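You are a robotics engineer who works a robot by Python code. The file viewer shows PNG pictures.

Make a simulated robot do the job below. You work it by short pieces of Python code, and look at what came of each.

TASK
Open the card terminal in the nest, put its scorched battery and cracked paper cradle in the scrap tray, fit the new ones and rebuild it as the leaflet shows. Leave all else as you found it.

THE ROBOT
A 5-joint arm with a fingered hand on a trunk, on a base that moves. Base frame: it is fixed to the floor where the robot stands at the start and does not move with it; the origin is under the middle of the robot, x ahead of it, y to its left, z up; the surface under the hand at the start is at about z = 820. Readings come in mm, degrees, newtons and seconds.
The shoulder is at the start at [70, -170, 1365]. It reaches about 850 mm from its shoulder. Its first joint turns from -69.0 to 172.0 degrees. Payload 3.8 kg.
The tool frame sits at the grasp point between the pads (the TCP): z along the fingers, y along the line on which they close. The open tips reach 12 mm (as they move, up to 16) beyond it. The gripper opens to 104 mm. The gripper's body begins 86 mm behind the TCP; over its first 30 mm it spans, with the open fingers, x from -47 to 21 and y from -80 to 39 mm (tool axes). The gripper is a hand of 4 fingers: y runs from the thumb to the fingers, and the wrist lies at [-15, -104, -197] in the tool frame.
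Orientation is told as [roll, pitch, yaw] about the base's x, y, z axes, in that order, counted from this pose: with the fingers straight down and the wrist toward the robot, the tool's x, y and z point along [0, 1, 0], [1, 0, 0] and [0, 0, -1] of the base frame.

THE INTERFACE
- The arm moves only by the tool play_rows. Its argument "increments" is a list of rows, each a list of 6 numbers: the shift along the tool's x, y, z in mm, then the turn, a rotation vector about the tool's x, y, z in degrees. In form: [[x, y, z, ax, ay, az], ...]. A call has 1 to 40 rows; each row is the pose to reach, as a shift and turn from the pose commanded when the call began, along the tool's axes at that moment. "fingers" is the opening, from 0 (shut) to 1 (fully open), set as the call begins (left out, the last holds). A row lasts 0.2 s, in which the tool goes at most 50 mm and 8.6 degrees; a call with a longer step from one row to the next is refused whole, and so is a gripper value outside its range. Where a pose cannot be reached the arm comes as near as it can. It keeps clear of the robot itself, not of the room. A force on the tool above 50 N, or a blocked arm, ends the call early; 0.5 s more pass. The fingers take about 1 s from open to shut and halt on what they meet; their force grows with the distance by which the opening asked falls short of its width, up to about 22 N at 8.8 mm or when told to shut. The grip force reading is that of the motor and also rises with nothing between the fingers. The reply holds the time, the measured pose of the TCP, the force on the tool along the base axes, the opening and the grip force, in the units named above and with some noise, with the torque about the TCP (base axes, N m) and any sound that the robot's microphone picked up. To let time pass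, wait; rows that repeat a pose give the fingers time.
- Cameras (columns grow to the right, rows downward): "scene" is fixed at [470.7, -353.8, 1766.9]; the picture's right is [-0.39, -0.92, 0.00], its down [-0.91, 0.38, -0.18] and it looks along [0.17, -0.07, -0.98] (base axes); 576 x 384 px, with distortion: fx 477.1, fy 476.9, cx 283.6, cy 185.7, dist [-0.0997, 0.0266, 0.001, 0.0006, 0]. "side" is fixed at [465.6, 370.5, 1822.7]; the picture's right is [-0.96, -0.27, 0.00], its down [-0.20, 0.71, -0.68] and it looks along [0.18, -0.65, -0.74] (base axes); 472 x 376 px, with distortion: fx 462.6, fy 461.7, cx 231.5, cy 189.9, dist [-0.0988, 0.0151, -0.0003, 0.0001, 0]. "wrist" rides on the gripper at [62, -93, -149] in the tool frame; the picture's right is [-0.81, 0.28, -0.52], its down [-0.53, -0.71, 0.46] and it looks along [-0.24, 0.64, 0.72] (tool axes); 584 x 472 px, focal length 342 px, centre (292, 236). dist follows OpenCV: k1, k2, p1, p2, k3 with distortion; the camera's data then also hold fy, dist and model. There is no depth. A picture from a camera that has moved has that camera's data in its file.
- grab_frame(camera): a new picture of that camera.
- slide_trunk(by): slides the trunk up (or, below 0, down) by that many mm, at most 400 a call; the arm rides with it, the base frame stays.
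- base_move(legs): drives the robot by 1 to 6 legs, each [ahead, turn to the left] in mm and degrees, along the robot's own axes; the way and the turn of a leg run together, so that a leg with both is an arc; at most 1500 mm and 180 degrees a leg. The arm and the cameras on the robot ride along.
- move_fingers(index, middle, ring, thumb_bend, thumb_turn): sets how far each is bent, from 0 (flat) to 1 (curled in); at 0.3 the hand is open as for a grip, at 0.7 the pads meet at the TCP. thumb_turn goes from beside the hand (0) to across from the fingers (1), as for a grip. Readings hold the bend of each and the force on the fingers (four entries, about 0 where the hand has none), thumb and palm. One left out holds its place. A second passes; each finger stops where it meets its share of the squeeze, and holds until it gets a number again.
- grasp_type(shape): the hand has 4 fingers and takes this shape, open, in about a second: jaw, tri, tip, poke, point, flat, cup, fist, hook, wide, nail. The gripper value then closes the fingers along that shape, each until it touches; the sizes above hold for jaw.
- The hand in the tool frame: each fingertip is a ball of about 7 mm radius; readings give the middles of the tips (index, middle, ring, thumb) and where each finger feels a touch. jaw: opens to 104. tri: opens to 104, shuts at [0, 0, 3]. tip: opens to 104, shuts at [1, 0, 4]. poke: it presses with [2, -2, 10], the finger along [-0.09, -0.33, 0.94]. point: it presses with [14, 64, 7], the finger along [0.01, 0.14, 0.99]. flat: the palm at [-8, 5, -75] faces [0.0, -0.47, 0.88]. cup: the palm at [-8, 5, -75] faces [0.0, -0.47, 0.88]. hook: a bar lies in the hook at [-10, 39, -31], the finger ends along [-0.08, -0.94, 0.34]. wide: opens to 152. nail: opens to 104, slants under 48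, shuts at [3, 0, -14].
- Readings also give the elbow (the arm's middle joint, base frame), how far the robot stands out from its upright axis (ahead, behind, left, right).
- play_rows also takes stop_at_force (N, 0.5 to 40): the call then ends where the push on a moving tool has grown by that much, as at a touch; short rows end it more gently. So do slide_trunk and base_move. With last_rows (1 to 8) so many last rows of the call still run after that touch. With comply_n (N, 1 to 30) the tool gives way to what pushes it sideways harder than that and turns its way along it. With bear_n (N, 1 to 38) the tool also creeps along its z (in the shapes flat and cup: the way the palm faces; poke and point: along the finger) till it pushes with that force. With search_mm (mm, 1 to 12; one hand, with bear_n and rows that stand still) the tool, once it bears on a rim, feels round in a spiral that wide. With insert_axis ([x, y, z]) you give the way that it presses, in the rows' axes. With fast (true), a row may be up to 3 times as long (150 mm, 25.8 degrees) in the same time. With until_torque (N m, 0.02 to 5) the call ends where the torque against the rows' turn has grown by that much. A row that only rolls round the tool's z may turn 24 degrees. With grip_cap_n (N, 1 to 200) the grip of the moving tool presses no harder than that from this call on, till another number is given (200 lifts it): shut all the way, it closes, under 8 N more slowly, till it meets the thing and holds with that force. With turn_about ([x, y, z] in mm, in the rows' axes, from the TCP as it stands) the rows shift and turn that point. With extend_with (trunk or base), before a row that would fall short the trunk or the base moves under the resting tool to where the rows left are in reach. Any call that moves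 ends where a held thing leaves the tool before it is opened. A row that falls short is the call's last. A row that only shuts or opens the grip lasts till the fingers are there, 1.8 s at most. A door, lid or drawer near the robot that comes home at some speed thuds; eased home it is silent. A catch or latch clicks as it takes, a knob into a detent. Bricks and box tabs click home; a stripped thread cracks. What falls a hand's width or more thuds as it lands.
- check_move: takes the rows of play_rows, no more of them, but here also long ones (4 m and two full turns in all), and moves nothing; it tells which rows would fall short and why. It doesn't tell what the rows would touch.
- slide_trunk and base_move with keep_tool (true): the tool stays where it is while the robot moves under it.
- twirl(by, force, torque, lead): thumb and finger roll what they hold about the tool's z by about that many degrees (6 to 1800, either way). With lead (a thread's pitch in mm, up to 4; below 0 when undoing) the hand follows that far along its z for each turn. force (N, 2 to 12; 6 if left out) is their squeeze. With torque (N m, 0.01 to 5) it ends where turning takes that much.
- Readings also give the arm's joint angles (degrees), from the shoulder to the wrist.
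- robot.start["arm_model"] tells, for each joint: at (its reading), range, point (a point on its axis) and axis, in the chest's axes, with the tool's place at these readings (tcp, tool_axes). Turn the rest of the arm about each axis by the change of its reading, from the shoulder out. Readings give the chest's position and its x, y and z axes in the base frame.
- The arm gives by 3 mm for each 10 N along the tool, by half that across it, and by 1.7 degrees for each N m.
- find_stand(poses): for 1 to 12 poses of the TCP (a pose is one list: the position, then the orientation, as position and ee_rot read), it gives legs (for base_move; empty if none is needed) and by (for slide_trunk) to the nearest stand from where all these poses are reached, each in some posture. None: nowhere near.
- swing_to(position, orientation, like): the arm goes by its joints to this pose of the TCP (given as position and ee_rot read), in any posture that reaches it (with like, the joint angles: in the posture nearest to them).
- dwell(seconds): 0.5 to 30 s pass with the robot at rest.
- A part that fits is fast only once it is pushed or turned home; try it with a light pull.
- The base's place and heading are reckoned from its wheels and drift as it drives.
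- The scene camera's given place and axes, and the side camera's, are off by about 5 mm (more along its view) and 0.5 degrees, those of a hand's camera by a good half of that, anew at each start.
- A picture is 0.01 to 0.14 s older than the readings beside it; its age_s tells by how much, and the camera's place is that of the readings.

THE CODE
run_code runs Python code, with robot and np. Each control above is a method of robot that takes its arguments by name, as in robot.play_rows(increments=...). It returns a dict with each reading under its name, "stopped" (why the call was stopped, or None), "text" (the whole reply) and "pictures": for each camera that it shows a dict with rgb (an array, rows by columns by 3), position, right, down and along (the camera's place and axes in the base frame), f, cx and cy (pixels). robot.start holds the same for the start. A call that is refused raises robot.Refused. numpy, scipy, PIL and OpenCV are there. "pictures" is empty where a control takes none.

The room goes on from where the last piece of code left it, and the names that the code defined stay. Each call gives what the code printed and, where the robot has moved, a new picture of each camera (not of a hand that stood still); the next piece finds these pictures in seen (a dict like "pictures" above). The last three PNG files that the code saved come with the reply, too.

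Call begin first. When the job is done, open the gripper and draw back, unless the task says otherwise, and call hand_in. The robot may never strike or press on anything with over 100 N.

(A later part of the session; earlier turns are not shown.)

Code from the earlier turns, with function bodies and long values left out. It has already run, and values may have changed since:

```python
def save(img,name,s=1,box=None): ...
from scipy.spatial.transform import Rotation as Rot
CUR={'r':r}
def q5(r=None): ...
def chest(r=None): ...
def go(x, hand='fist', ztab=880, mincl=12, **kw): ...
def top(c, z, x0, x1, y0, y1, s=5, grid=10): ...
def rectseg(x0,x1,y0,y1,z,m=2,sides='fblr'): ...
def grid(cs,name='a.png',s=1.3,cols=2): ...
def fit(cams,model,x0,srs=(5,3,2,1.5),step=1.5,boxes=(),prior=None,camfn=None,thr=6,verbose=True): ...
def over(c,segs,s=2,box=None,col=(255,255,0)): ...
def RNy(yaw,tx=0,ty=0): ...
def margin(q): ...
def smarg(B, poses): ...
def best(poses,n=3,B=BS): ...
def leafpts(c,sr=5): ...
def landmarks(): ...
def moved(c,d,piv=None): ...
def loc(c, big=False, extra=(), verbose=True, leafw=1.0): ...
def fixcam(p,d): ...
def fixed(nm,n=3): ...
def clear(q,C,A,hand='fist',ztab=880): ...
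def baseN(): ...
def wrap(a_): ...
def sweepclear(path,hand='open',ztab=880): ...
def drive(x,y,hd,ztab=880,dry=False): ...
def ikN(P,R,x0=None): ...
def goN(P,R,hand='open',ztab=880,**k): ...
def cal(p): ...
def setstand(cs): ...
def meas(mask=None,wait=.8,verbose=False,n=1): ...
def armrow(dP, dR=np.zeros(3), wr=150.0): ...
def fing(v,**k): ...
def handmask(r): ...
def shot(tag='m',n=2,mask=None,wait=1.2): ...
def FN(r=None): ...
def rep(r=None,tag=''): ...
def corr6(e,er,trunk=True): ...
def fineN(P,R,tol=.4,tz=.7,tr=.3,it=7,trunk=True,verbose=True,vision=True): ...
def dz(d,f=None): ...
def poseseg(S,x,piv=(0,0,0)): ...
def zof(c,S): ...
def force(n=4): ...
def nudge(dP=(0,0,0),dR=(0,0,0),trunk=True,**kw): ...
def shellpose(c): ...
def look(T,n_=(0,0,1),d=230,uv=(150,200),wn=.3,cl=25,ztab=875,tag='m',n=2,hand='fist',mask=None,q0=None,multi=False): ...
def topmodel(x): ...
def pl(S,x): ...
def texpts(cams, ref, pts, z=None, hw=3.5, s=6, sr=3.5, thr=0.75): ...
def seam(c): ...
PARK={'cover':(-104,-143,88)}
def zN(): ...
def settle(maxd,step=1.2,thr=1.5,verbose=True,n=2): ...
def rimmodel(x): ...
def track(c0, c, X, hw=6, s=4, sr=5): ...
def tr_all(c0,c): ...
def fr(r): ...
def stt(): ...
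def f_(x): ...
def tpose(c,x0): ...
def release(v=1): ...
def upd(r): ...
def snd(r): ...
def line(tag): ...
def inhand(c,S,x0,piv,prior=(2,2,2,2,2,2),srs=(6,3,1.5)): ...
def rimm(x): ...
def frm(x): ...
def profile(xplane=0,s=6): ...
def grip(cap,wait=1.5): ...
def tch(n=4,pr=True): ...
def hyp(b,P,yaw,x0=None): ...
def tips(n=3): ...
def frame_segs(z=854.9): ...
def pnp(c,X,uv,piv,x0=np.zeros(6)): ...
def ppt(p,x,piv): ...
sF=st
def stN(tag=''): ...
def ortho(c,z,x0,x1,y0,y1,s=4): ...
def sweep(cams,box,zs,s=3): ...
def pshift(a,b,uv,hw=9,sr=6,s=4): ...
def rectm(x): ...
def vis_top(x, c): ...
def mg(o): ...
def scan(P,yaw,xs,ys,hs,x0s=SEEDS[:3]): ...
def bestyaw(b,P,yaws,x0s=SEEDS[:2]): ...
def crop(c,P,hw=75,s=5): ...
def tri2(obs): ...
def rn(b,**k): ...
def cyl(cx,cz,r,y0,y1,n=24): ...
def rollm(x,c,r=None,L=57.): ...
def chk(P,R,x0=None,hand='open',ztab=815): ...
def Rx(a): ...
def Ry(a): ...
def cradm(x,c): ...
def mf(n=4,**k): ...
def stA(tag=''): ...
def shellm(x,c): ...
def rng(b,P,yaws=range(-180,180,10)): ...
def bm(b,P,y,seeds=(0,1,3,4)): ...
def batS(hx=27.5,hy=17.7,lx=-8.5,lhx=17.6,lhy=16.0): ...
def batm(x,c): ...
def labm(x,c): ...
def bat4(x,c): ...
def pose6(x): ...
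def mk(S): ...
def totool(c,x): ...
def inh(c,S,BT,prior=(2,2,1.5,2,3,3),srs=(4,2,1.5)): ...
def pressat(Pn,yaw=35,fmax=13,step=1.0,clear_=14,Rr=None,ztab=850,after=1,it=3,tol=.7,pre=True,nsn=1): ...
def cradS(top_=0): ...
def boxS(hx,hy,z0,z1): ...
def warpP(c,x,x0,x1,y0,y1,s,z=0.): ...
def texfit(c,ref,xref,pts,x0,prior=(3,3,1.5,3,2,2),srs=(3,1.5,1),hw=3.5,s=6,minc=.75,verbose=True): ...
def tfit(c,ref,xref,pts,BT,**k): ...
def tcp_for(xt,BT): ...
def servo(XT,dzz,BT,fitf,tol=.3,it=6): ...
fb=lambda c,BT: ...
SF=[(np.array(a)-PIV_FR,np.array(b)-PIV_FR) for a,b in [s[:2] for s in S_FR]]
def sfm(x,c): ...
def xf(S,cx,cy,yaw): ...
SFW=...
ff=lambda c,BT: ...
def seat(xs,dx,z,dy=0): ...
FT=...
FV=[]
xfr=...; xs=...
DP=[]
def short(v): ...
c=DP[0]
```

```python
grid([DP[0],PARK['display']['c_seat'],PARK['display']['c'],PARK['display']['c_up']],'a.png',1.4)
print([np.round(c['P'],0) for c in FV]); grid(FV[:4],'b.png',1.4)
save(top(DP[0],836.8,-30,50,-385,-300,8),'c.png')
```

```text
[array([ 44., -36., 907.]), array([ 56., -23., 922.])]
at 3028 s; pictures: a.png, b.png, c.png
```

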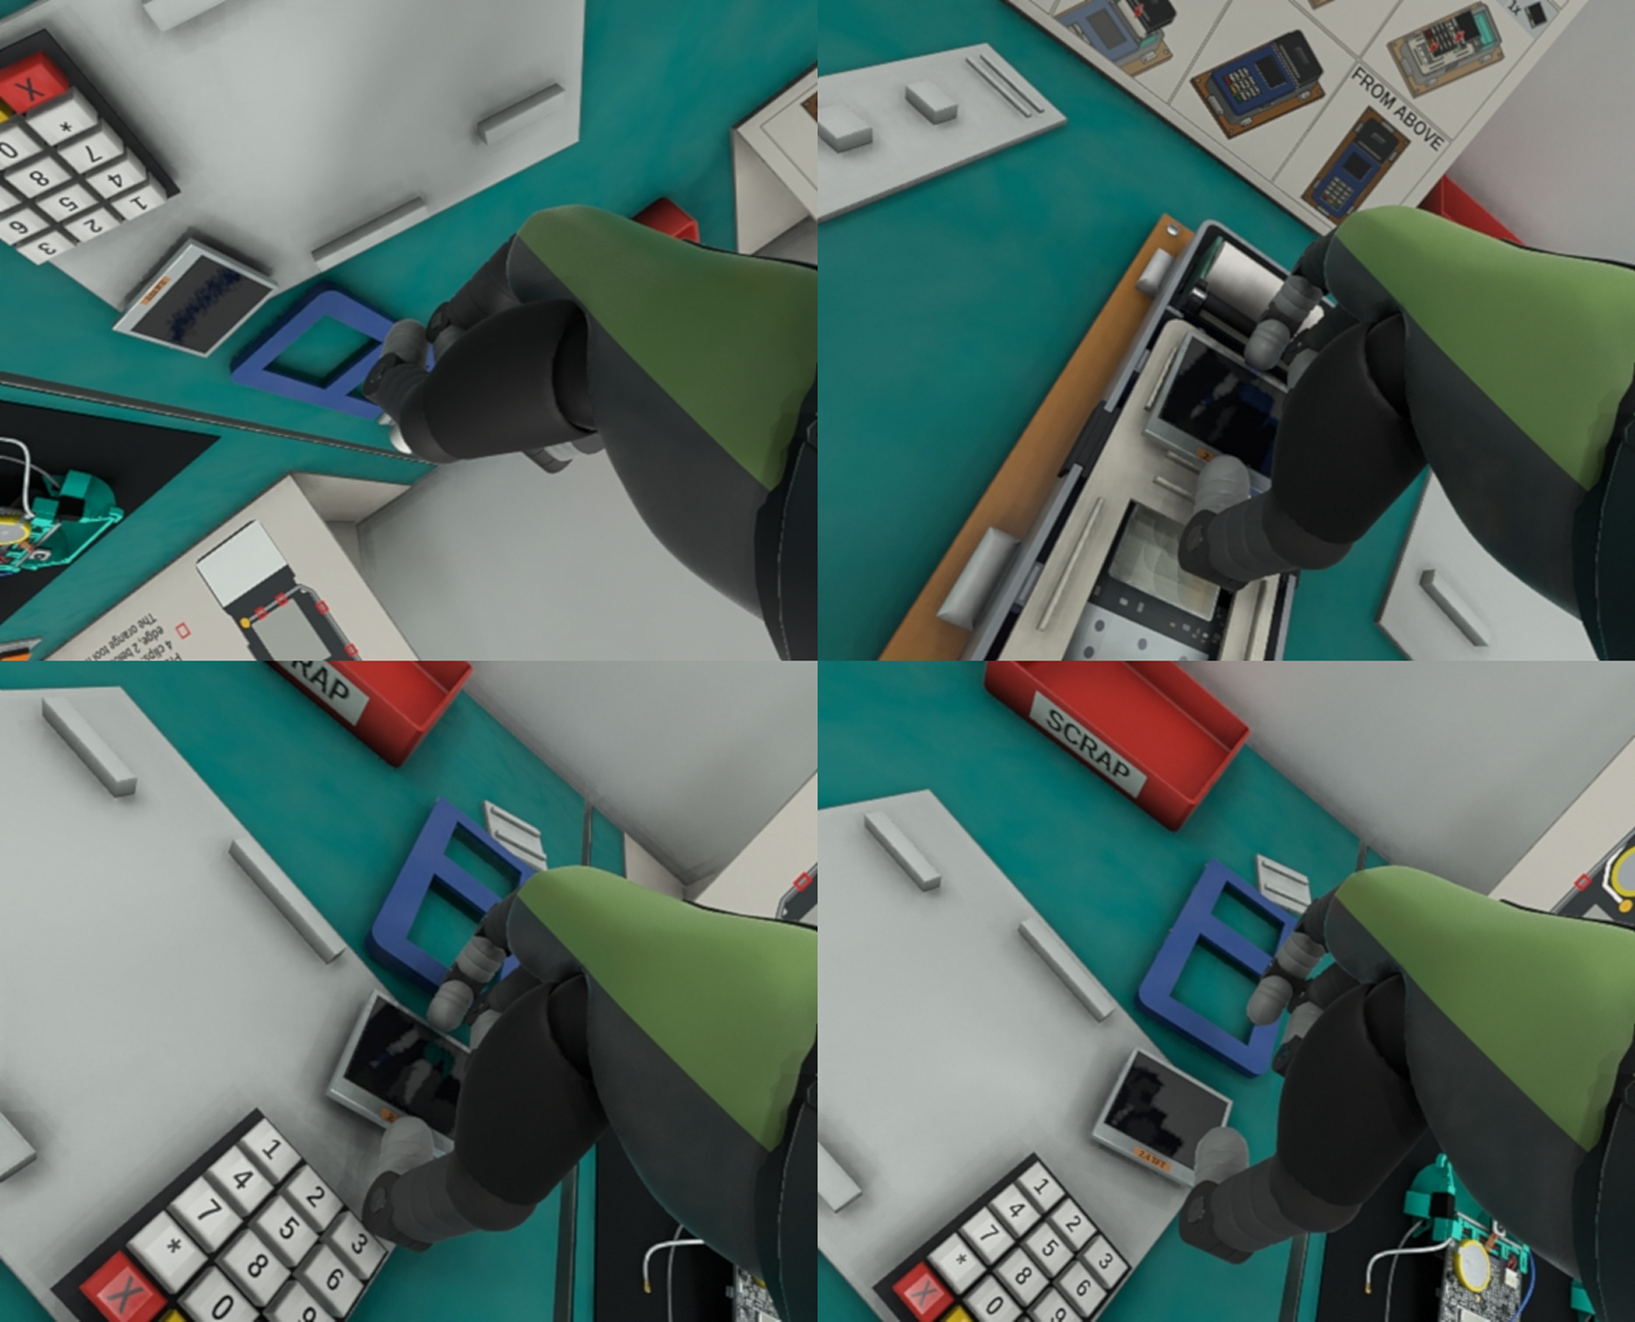

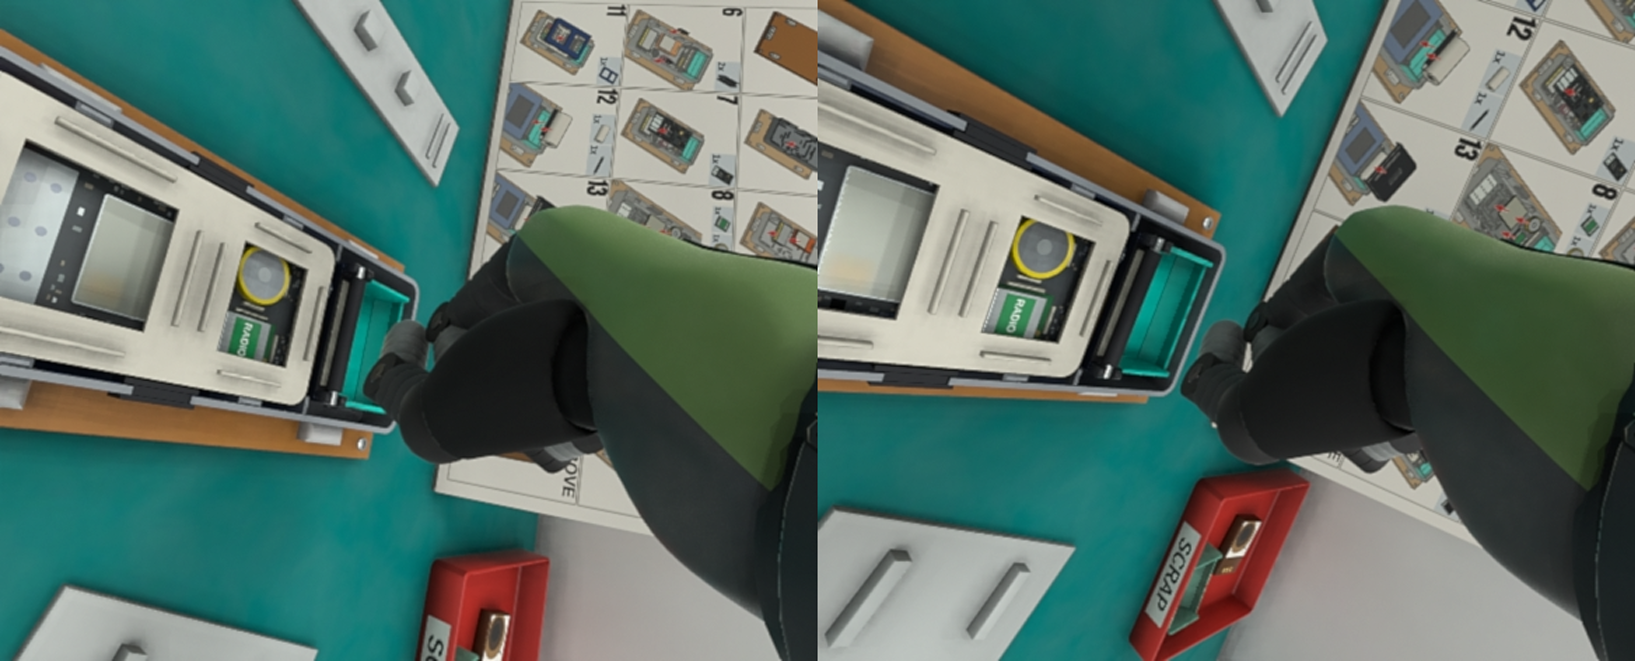

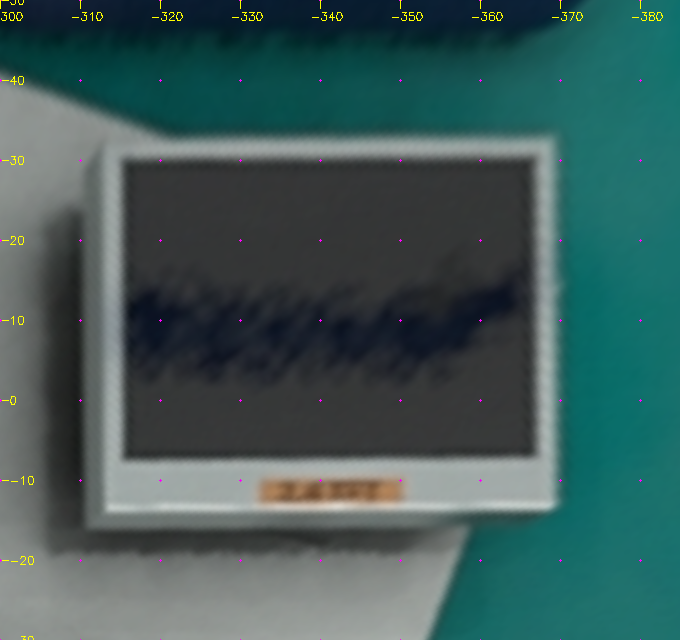

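```python
S_DISP=rectseg(-23.3,23.3,-28.35,28.35,0,m=2)+rectseg(-16.9,20.6,-25.85,25.85,0,m=2)
xd=fit([DP[0]],mk(S_DISP),[9.7,-341.2,836.8,0.3,0,0],prior=[3,3,1,3,1,1])
xds=fit([PARK['display']['c_seat']],mk(S_DISP),[5.8,0,860,0,0,0],prior=[3,3,1,3,1,1])
xdp=fit([PARK['display']['c']],mk(S_DISP),xd,prior=[3,3,1,3,1,1])
xdu=fit([PARK['display']['c_up']],mk(S_DISP),xd,prior=[3,3,1,3,1,1])
print(totool(PARK['display']['c_seat'],xds)[0],totool(PARK['display']['c'],xdp)[0])
for k in ('c_seat','c'): 
    r=PARK['display'][k]['r']; print(r['fingertips'],r['width'],r.get('touch'),r['bend'])
x0=np.r_[q5(),chest()[0][2]]
print(x0)
for z in (900,860,828.4): print(chk((9.2,-341.5,z),RNy(0.3),x0))
for z in (900,851.5): print(chk((5,0,z),RNy(0),x0))
```

```text
fit [   9.35 -341.09  836.97    0.35    0.19   -0.17] n 232 mad 0.09 inl 0.99 sd [0.21 0.23 0.32 0.14 0.16 0.18]
fit [  5.79  -0.41 859.81   0.85  -0.24   0.24] n 108 mad 0.15 inl 0.83 sd [0.29 0.12 0.43 0.25 0.41 0.3 ]
fit [   9.55 -340.65  837.08   -0.49   -0.24   -0.31] n 104 mad 0.34 inl 0.73 sd [0.32 0.15 0.43 0.34 0.46 0.32]
fit [   9.7  -341.06  836.96    0.51    0.36   -0.3 ] n 176 mad 0.14 inl 0.94 sd [0.19 0.11 0.41 0.17 0.34 0.32]
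[ 2.1   1.61 -6.99] [ 2.2   0.74 -8.67]
[[1.8, 27.6, -14.7], [-8.2, -2.7, -57.2], [-25.3, -4.4, -63.8], [1.3, -28.7, -15.5]] 41.5 [[-3.9, 24.7, -7.9], None, None, [-2.0, -22.4, -6.9]] [0.63, 1.0, 1.0, 0.43, 1.0]
[[0.3, 27.4, -13.8], [-8.2, -2.7, -57.2], [-25.3, -4.4, -63.8], [1.7, -27.4, -14.8]] 41.9 [[-2.2, 23.8, -8.1], None, None, [-2.4, -21.7, -7.5]] [0.63, 1.0, 1.0, 0.43, 1.0]
[ -46.    70.8   70.4  -23.2  -13.7 1380.6]
([-52.9, 79.6, 22.4, 52.4, 99.9, 1251.9], 13.1, [72.0, 'table'])
([-52.9, 79.6, 22.4, 52.4, 99.9, 1211.9], 13.1, [32.0, 'table'])
([-52.9, 79.6, 22.4, 52.5, 99.9, 1180.3], 13.1, [0.4, 'table'])
([-50.5, 71.1, 102.1, -28.1, 91.3, 1402.3], 10.9, [72.0, 'table'])
([-50.5, 71.1, 102.1, -28.1, 91.3, 1353.8], 15.5, [23.5, 'table'])
at 3028 s; pictures: none, as the robot has not moved
```

```python
upd(robot.grasp_type(shape='nail')); fing(0.47,grip_cap_n=200); T=tips()
x=ikN((8.6,-340.1,853),RNy(0.3),x0); r=go(x,hand='open',ztab=815); print(r['stopped'])
c=meas(verbose=True); print(c['P']); xd1=fit([c],mk(S_DISP),xd,prior=[3,3,1,3,1,1])
save(over(c,mk(S_DISP)(xd1,c),2),'a.png')
```

```text
bend [0.59, 0.93, 0.95, 0.38, 1.0] idx [  0.8  32.3 -14.1] mid [ -8.8  -3.6 -47.1] ring [-24.7  -6.6 -55.3] thb [  0.2 -32.7 -13.8]
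None
loc [-0.08 -0.07  0.34  0.    0.    0.02] edges 119 mad 0.12 leaf 0 mad 0.00 sd [0.12 0.17 0.15]
[   9.33 -339.26  851.42]
fit [   9.72 -340.81  836.98    0.21   -0.04   -0.12] n 131 mad 0.25 inl 0.78 sd [0.27 0.13 0.44 0.31 0.43 0.31]
at 3040 s; pictures: scene, wrist, side, a.png
```

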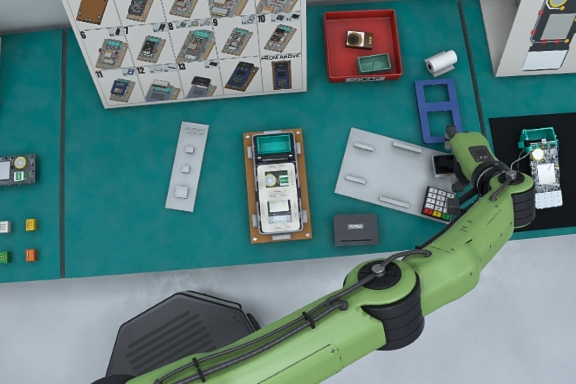

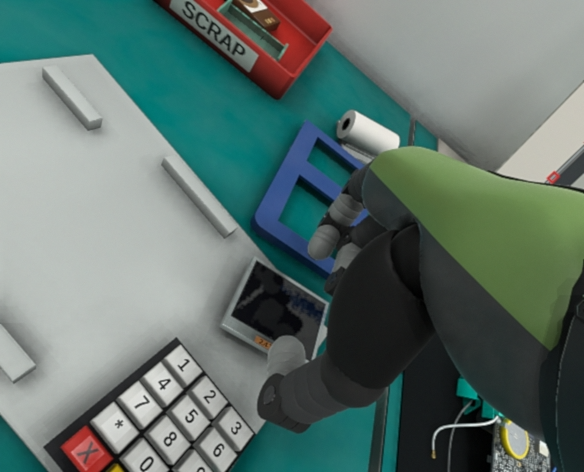

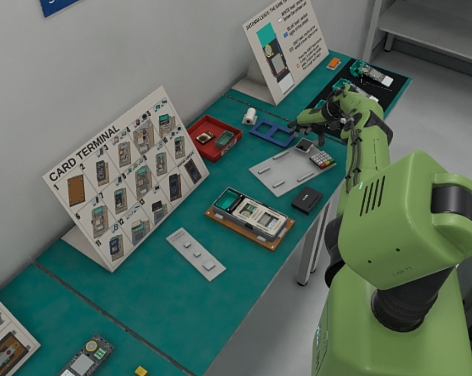

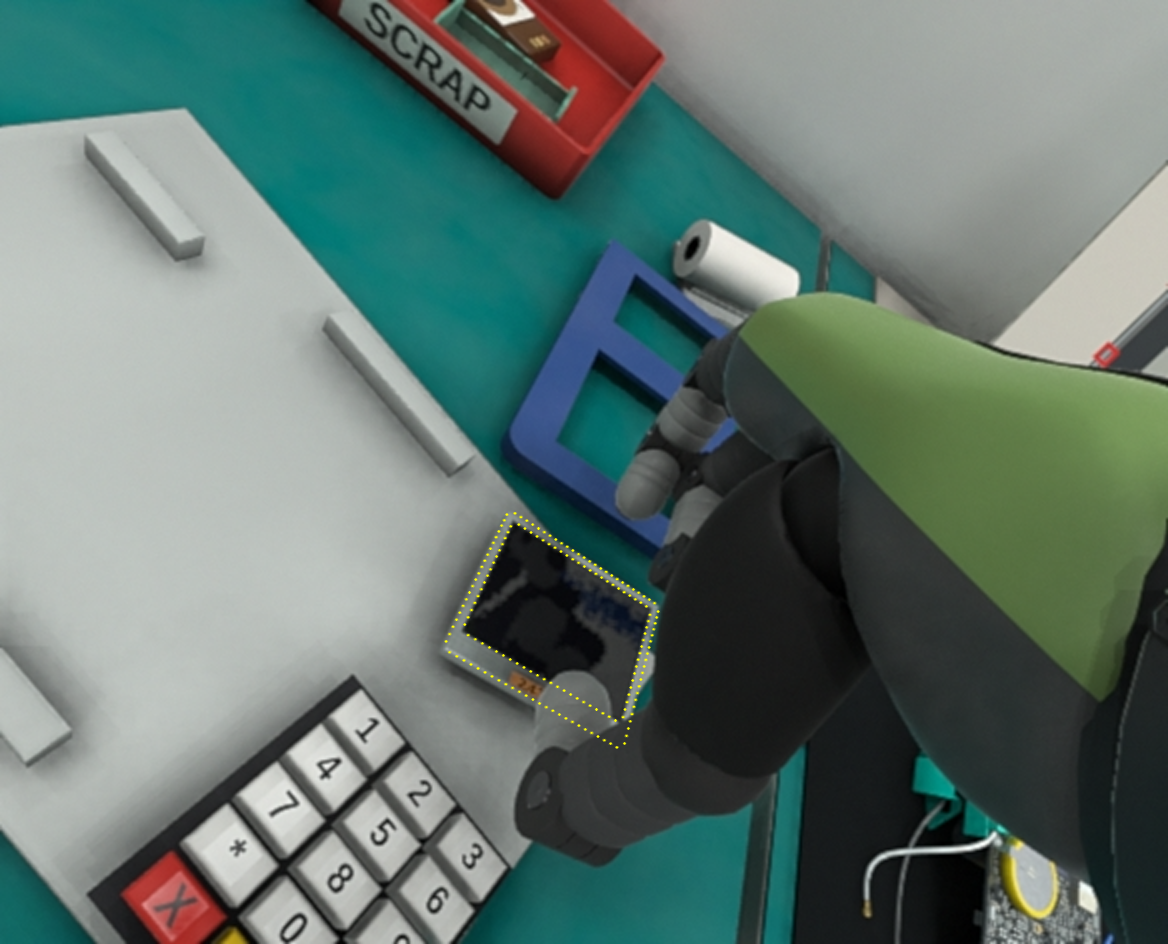

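```python
PD=np.array([8.7,-339.9,828.6]); RD=RNy(0.3)
dz(-9); c=fineN(PD+[0,0,14],RD,tol=.35,tz=1.5,tr=.25,it=4)
xd1=fit([c],mk(S_DISP),xd,prior=[3,3,1,3,1,1]); print(totool(c,xd1)[0], c['P'])
F=settle(c['P'][2]-829.5,step=3,thr=1.5)
c=meas(); xd1=fit([c],mk(S_DISP),xd,prior=[3,3,1,3,1,1]); print(totool(c,xd1)[0], c['P']); sF('down')
save(over(c,mk(S_DISP)(xd1,c),2),'a.png')
```

```text
fine 3 err [ 0.03  0.1  -0.58] [ 0.07 -0.06 -0.15]
fit [   9.69 -340.9   837.01    0.21   -0.02   -0.15] n 128 mad 0.24 inl 0.73 sd [0.28 0.13 0.44 0.3  0.43 0.31]
[-1.12  0.95  5.02] [   8.73 -339.8   842.02]
settle 839.4:-0.7 835.9:0.7 834.4:0.2 830.0:-0.5 829.3:-0.3 F [ 0.5  -0.26 -0.3   0.    0.    0.  ]
fit [   9.57 -340.79  837.02    0.22    0.07   -0.1 ] n 122 mad 0.24 inl 0.75 sd [0.3  0.14 0.44 0.29 0.43 0.31]
[-1.13  0.59 -7.44] [   8.98 -339.64  829.58]
down z 829.4 F [ 0.3 -0.3 -0.2] M [ 0.02 -0.    0.01] ff [0.0, 0.1, 0.0, 0.0, 0.0, 0.0] w 49.1 gf 0.2
at 3051 s; pictures: scene, wrist, side, a.png
```

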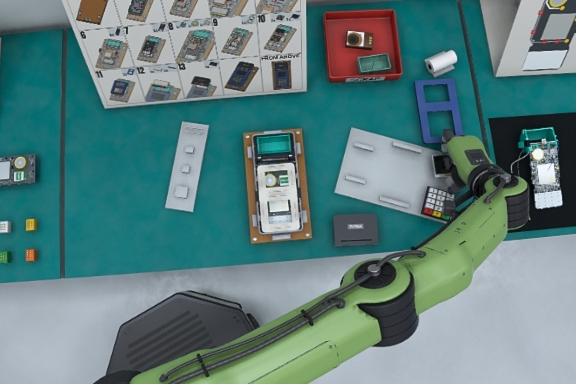

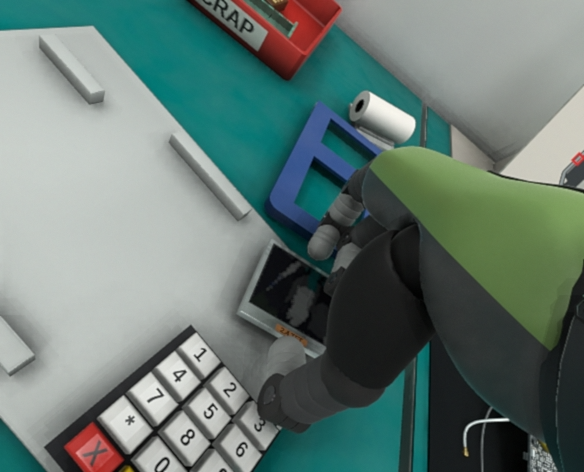

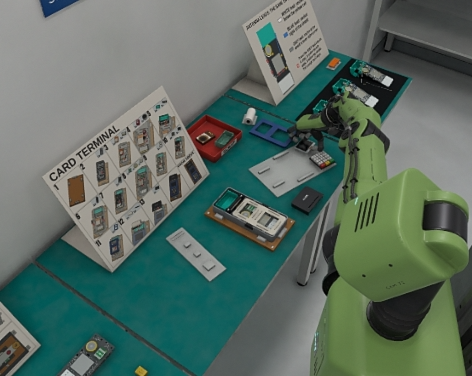

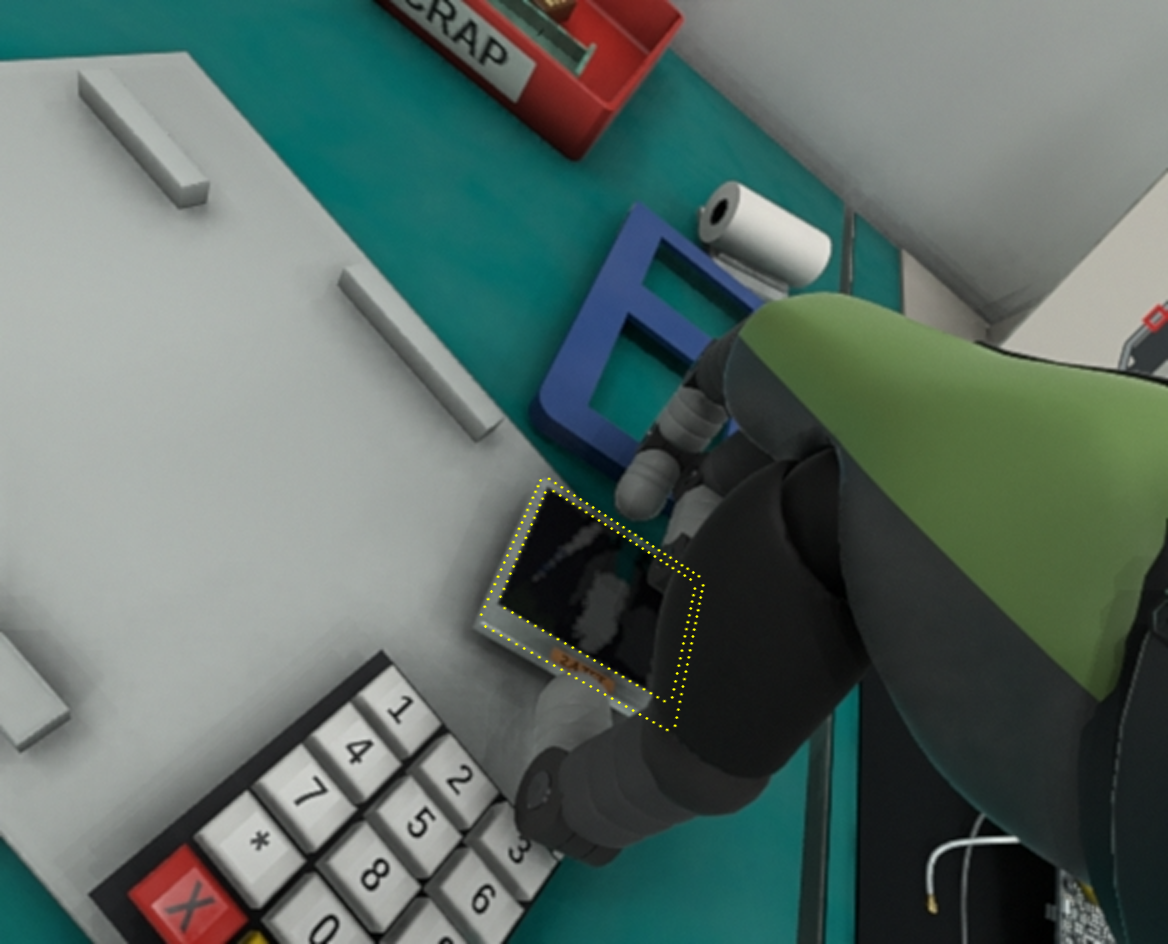

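```python
dz(-1.3); c=meas(); xd1=fit([c],mk(S_DISP),xd,prior=[3,3,1,3,1,1]); print(totool(c,xd1)[0], c['P'])
grip(5); tch(3)
c=meas(); xd1=fit([c],mk(S_DISP),xd,prior=[3,3,1,3,1,1]); BT=totool(c,xd1); print(BT[0], c['P'])
dz(3); sF('up3'); c=meas(); xd2=inh(c,S_DISP,BT); print(totool(c,xd2)[0], c['P'])
save(over(c,mk(S_DISP)(xd2,c),2),'a.png')
```

```text
fit [   9.67 -340.85  837.05    0.21   -0.02   -0.22] n 119 mad 0.19 inl 0.73 sd [0.3  0.14 0.43 0.27 0.41 0.3 ]
[-1.11  1.46 -8.51] [   8.2  -339.73  828.54]
grip w 40.1 5.1 [4.8, 0.1, 0.0, 0.0, 5.0, 0.1] tips [[2.1, 27.7, -13.8], [-8.6, -1.3, -56.7], [-25.3, -6.3, -63.5], [2.0, -28.3, -14.0]] touch [[-1.6, 22.6, -7.5], None, None, [-0.5, -23.4, -6.4]] F [-0.35  0.1   0.2 ]
   idx tip [  2.1  27.7 -13.8] touch [-2.  23.2 -7.7] d [-4.1 -4.5  6.1] f 4.8
   thb tip [  2.  -28.3 -14. ] touch [ -1.2 -23.2  -7.2] d [-3.2  5.1  6.8] f 4.8
   w 40.1 gf 4.5 z 827.9 F [-1.4  0.7  0.2]
fit [   8.33 -340.5   837.13    0.31   -0.36   -0.58] n 98 mad 0.38 inl 0.63 sd [0.31 0.17 0.44 0.32 0.44 0.33]
[-0.67 -0.62 -8.46] [   8.97 -339.83  828.67]
up3 z 830.7 F [ 0.2 -0.5 -0.3] M [-0.01  0.   -0.  ] ff [4.6, 0.0, 0.0, 0.0, 4.4, 0.0] w 40.0 gf 5.0
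fit [   7.94 -340.73  839.55    0.81   -4.09   -0.02] n 100 mad 0.17 inl 0.89 sd [0.41 0.18 0.64 0.3  0.69 0.46]
[-0.63 -0.64 -8.4 ] [   8.59 -340.06  831.15]
at 3060 s; pictures: scene, wrist, side, a.png
```

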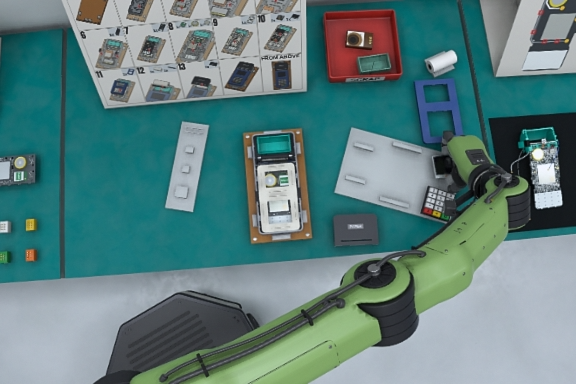

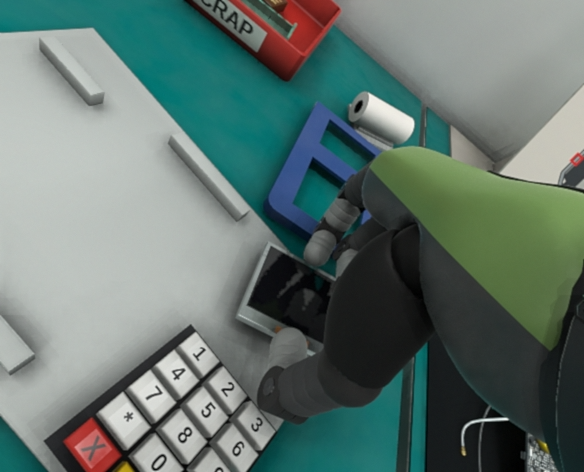

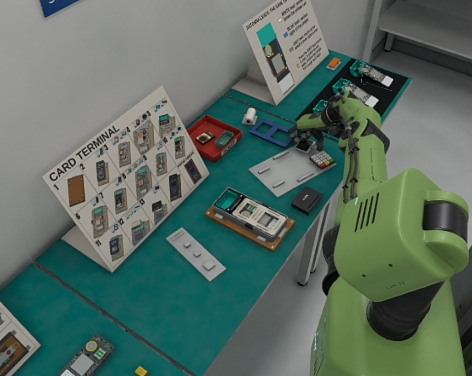

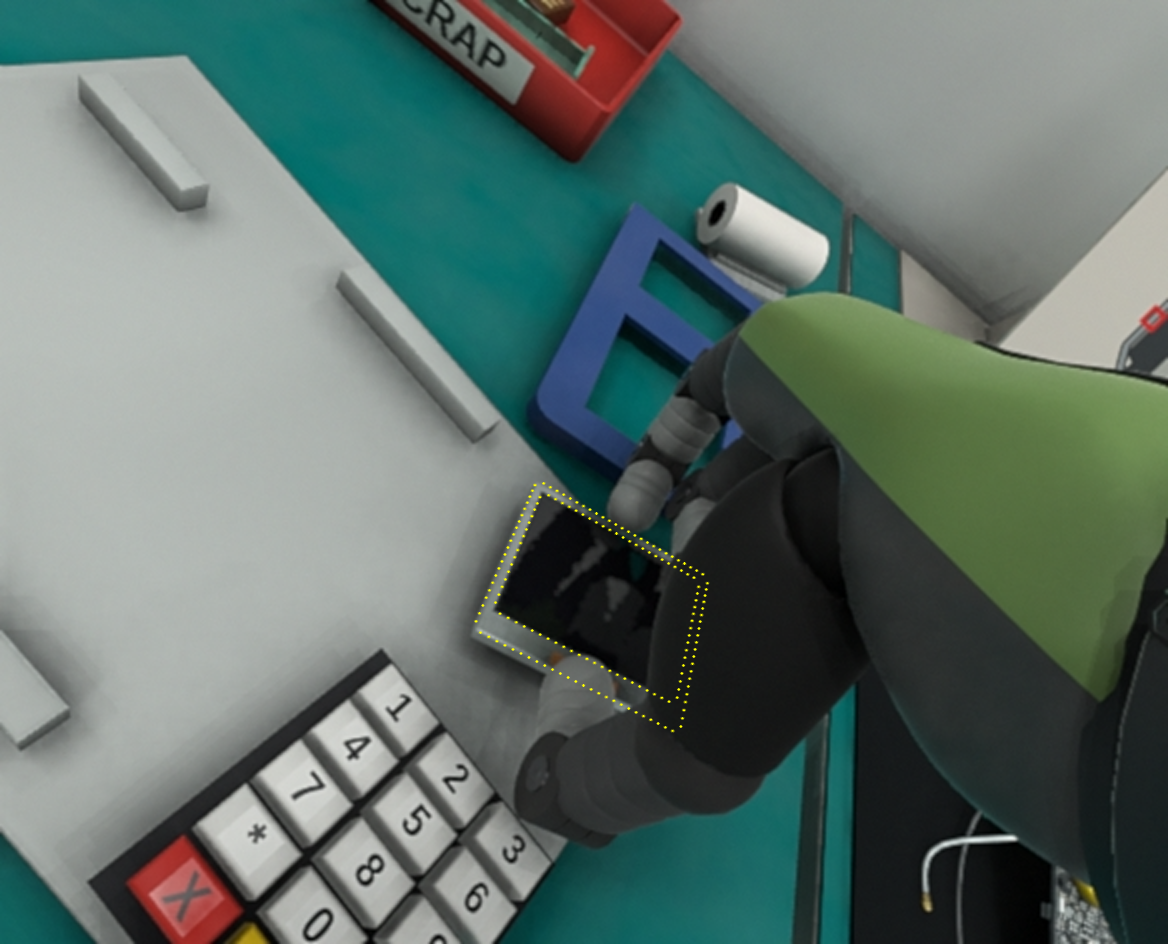

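```python
BT=totool(c,xd2)
dz(3)
for i in range(3):
    c=meas(); xd2=inh(c,S_DISP,BT,prior=(2,2,1.5,2,6,3)); BT=totool(c,xd2); print(CUR['r']['time'] if 'time' in CUR['r'] else '',BT[0], c['P'])
    upd(robot.dwell(seconds=2))
tch(3)
save(over(c,mk(S_DISP)(xd2,c),2),'a.png')
```

```text
fit [   8.32 -340.95  843.18    0.5    -5.72    0.11] n 100 mad 0.19 inl 0.89 sd [0.42 0.18 0.64 0.27 0.82 0.47]
3061.2 [-0.63 -0.57 -8.58] [   8.89 -340.3   834.61]
fit [   8.29 -340.52  843.15   -0.58   -5.88    0.18] n 102 mad 0.18 inl 0.96 sd [0.41 0.18 0.64 0.28 0.76 0.47]
3064.0 [-0.21 -0.62 -8.59] [   8.92 -340.27  834.56]
fit [   8.13 -340.76  843.34   -0.01   -6.03    0.2 ] n 101 mad 0.18 inl 0.93 sd [0.42 0.18 0.64 0.3  0.88 0.48]
3066.8 [-0.44 -0.76 -8.76] [   8.9  -340.29  834.59]
   idx tip [  2.1  27.7 -13.8] touch [-2.8 23.  -7.2] d [-4.9 -4.7  6.6] f 4.6
   thb tip [  2.  -28.3 -14. ] touch [ -2.5 -23.1  -7.2] d [-4.5  5.2  6.8] f 4.6
   w 39.8 gf 4.7 z 834.9 F [-0.4  0.1  1. ]
at 3070 s; pictures: scene, wrist, side, a.png
```

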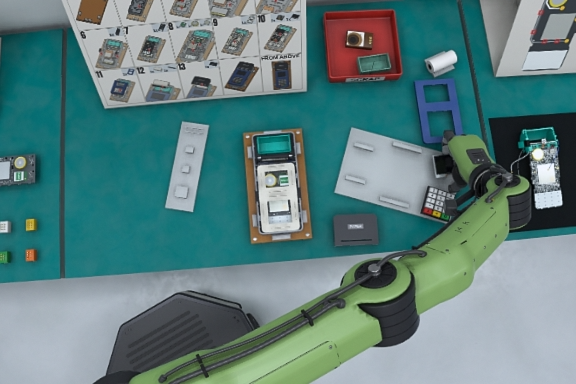

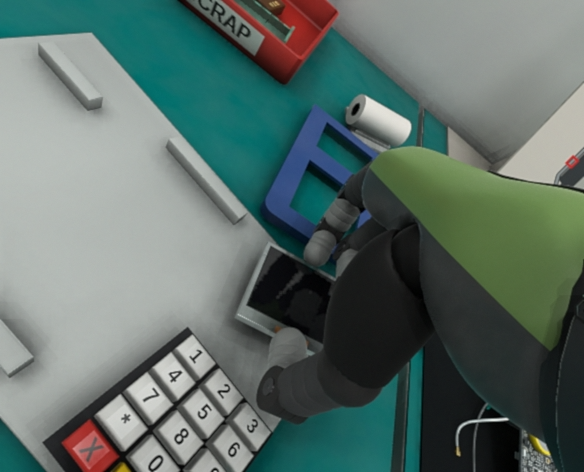

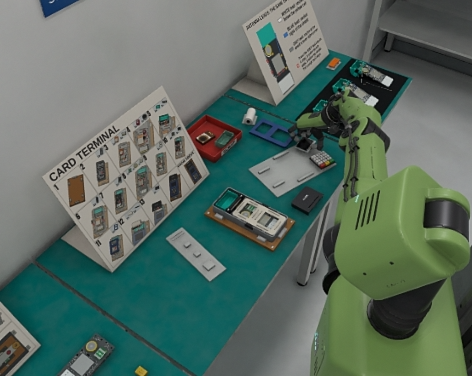

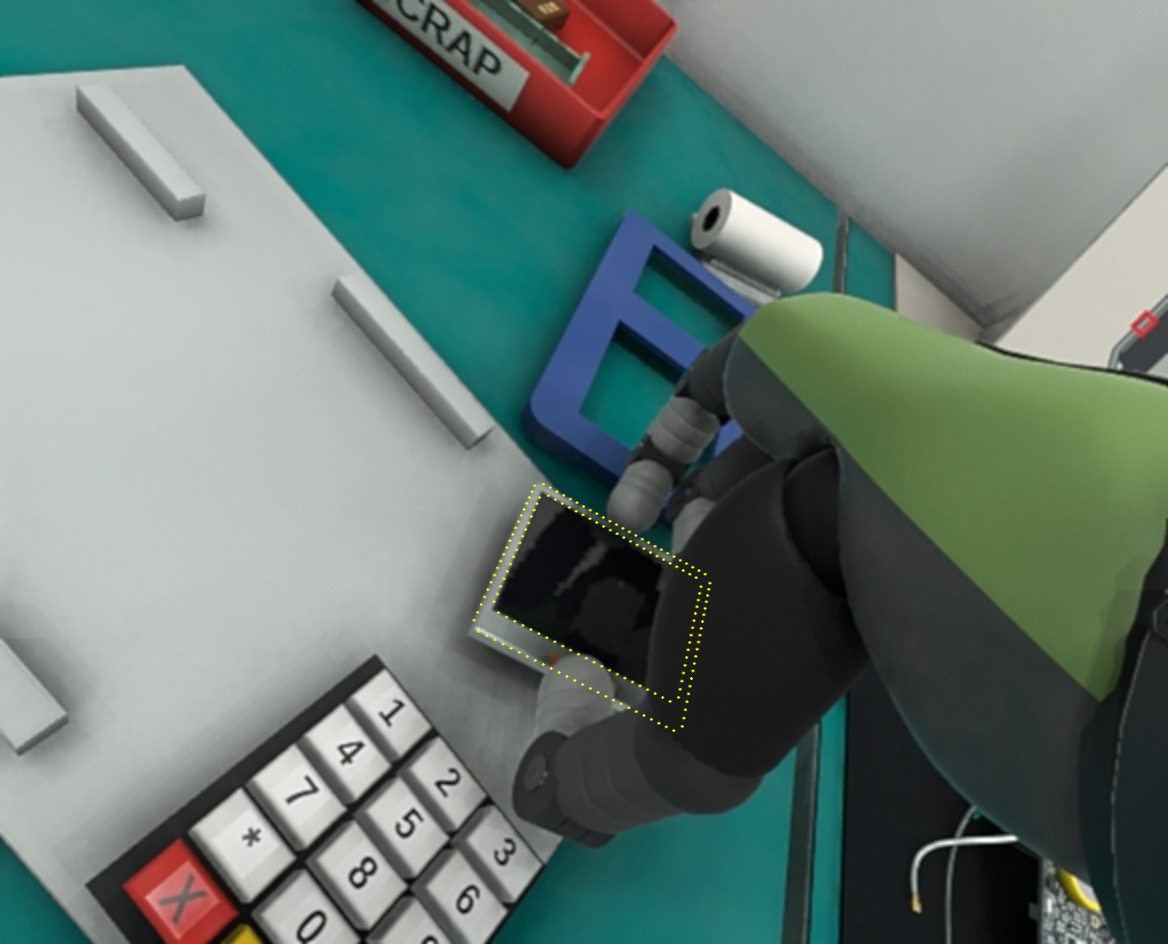

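```python
dz(45)
XT=np.array([5.8,-0.6,860,0.0,0,0])
P_,R_=tcp_for(XT+[0,0,25,0,0,0],BT); print(P_,Rot.from_matrix(R_@RNy(0).T).as_euler('ZYX',degrees=True))
x0=np.r_[q5(),chest()[0][2]]
for y in (-255,-170,-85,0):
    Pw=np.array([P_[0],P_[1]+y,885.])
    x=ikN(Pw,R_,x0); print(chk(Pw,R_,x0,ztab=840)); x0=x
    r=go(x,hand='open',ztab=840,mm=14,deg=3); print(r['stopped'],r['width'],r['finger forces'])
    if r['stopped'] or r['width']<37: break
c=meas(verbose=True); xd2=inh(c,S_DISP,BT,prior=(2,2,1.5,2,6,3)); BT=totool(c,xd2); print(BT[0], c['P'])
save(over(c,mk(S_DISP)(xd2,c),2),'a.png')
```

```text
[  6.6    0.79 876.35] [ 0.18 -0.28  6.22]
([-50.4, 73.3, 43.4, 35.7, 96.9, 1339.1], 15.6, [31.1, 'table'])
None 39.8 [4.6, 0.0, 0.0, 0.0, 4.7, 0.0]
([-49.6, 69.5, 62.6, 16.2, 93.1, 1395.6], 12.6, [31.1, 'table'])
None 39.8 [4.7, 0.1, 0.0, 0.0, 4.5, 0.0]
([-49.2, 67.8, 79.6, -0.9, 91.3, 1412.2], 8.5, [31.1, 'table'])
None 39.8 [4.5, 0.0, 0.0, 0.0, 4.5, 0.0]
([-49.5, 69.3, 97.3, -18.5, 92.9, 1394.7], 12.8, [31.1, 'table'])
None 39.8 [4.4, 0.0, 0.1, 0.0, 4.6, 0.0]
loc [ 0.12 -0.07  0.06 -0.01  0.01 -0.02] edges 208 mad 0.16 leaf 55 mad 0.05 sd [0.18 0.08 0.11]
fit [  5.78   0.22 893.79   1.12  -0.78   0.48] n 102 mad 0.09 inl 0.77 sd [0.41 0.11 0.65 0.26 0.61 0.43]
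[-0.55 -0.73 -8.77] [  6.52   1.72 885.13]
at 3087 s; pictures: scene, wrist, side, a.png
```

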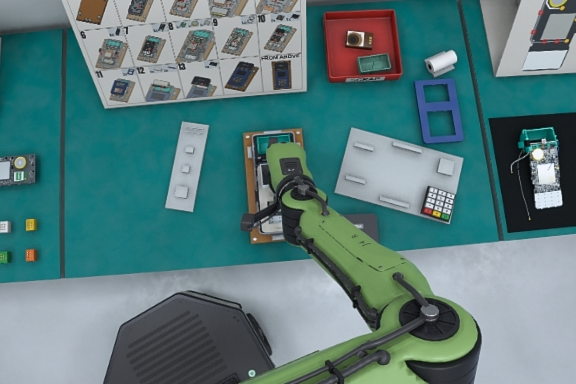

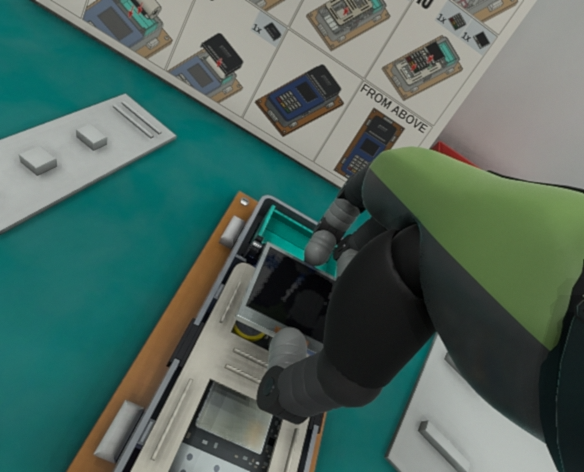

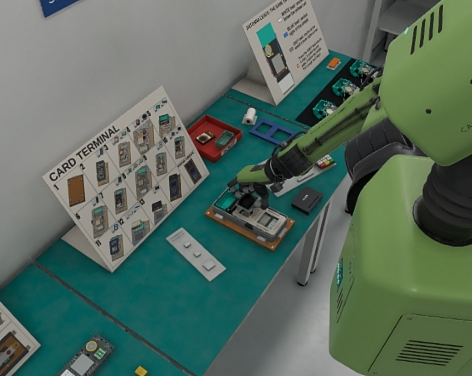

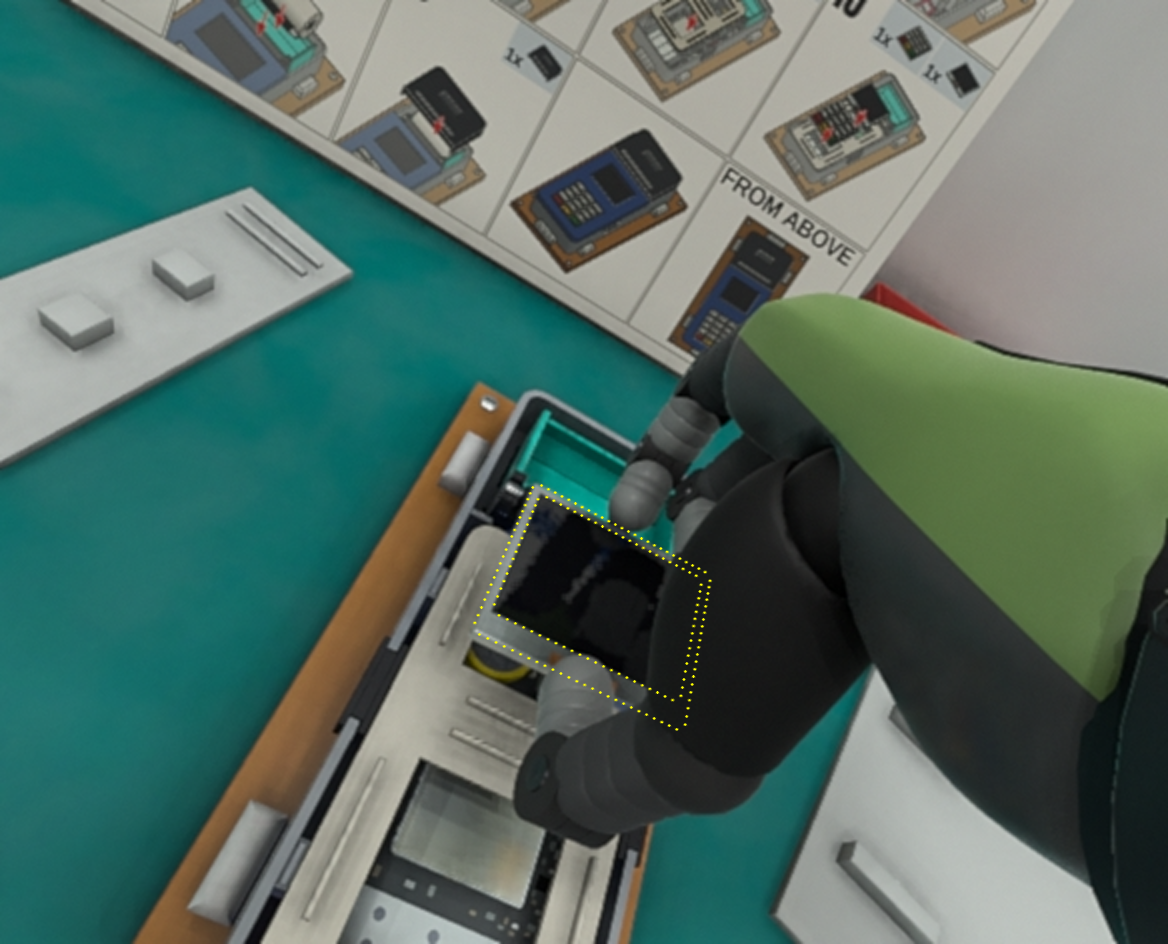

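```python
cs=PARK['display']['c_seat']
xf0=fit([cs],mk(SFW),[-29.5,-.6,854.7,0,0,0],prior=[2,2,.1,2,.05,.05])
xf1=fit([c],mk(SFW),[-29.5,-.6,854.7,0,0,0],prior=[2,2,.1,2,.05,.05])
xf2=fit(FV,mk(SFW),[-29.5,-.6,854.7,0,0,0],prior=[2,2,.1,2,.05,.05])
print('display rel frame at seat',xds[:2]-xf0[:2],xds[3]-xf0[3])
a=np.hstack([top(cc,857.2,-30,45,-42,42,9) for cc in FV]); save(a,'a.png')
save(np.hstack([top(cs,860,-30,45,-42,42,9),top(cs,857.2,-30,45,-42,42,9)]),'b.png')
```

```text
fit [-30.53  -0.09 854.69   0.1   -0.     0.  ] n 113 mad 0.11 inl 0.95 sd [0.08 0.03 0.05 0.07 0.02 0.02]
fit [-29.72  -0.48 854.7    0.11   0.    -0.  ] n 124 mad 0.11 inl 0.91 sd [0.09 0.03 0.05 0.07 0.02 0.02]
fit [-29.64  -0.47 854.78  -0.01   0.01   0.  ] n 276 mad 0.19 inl 0.95 sd [0.07 0.03 0.05 0.05 0.02 0.02]
display rel frame at seat [36.31 -0.32] 0.7484095232101872
at 3087 s; pictures: a.png, b.png
```

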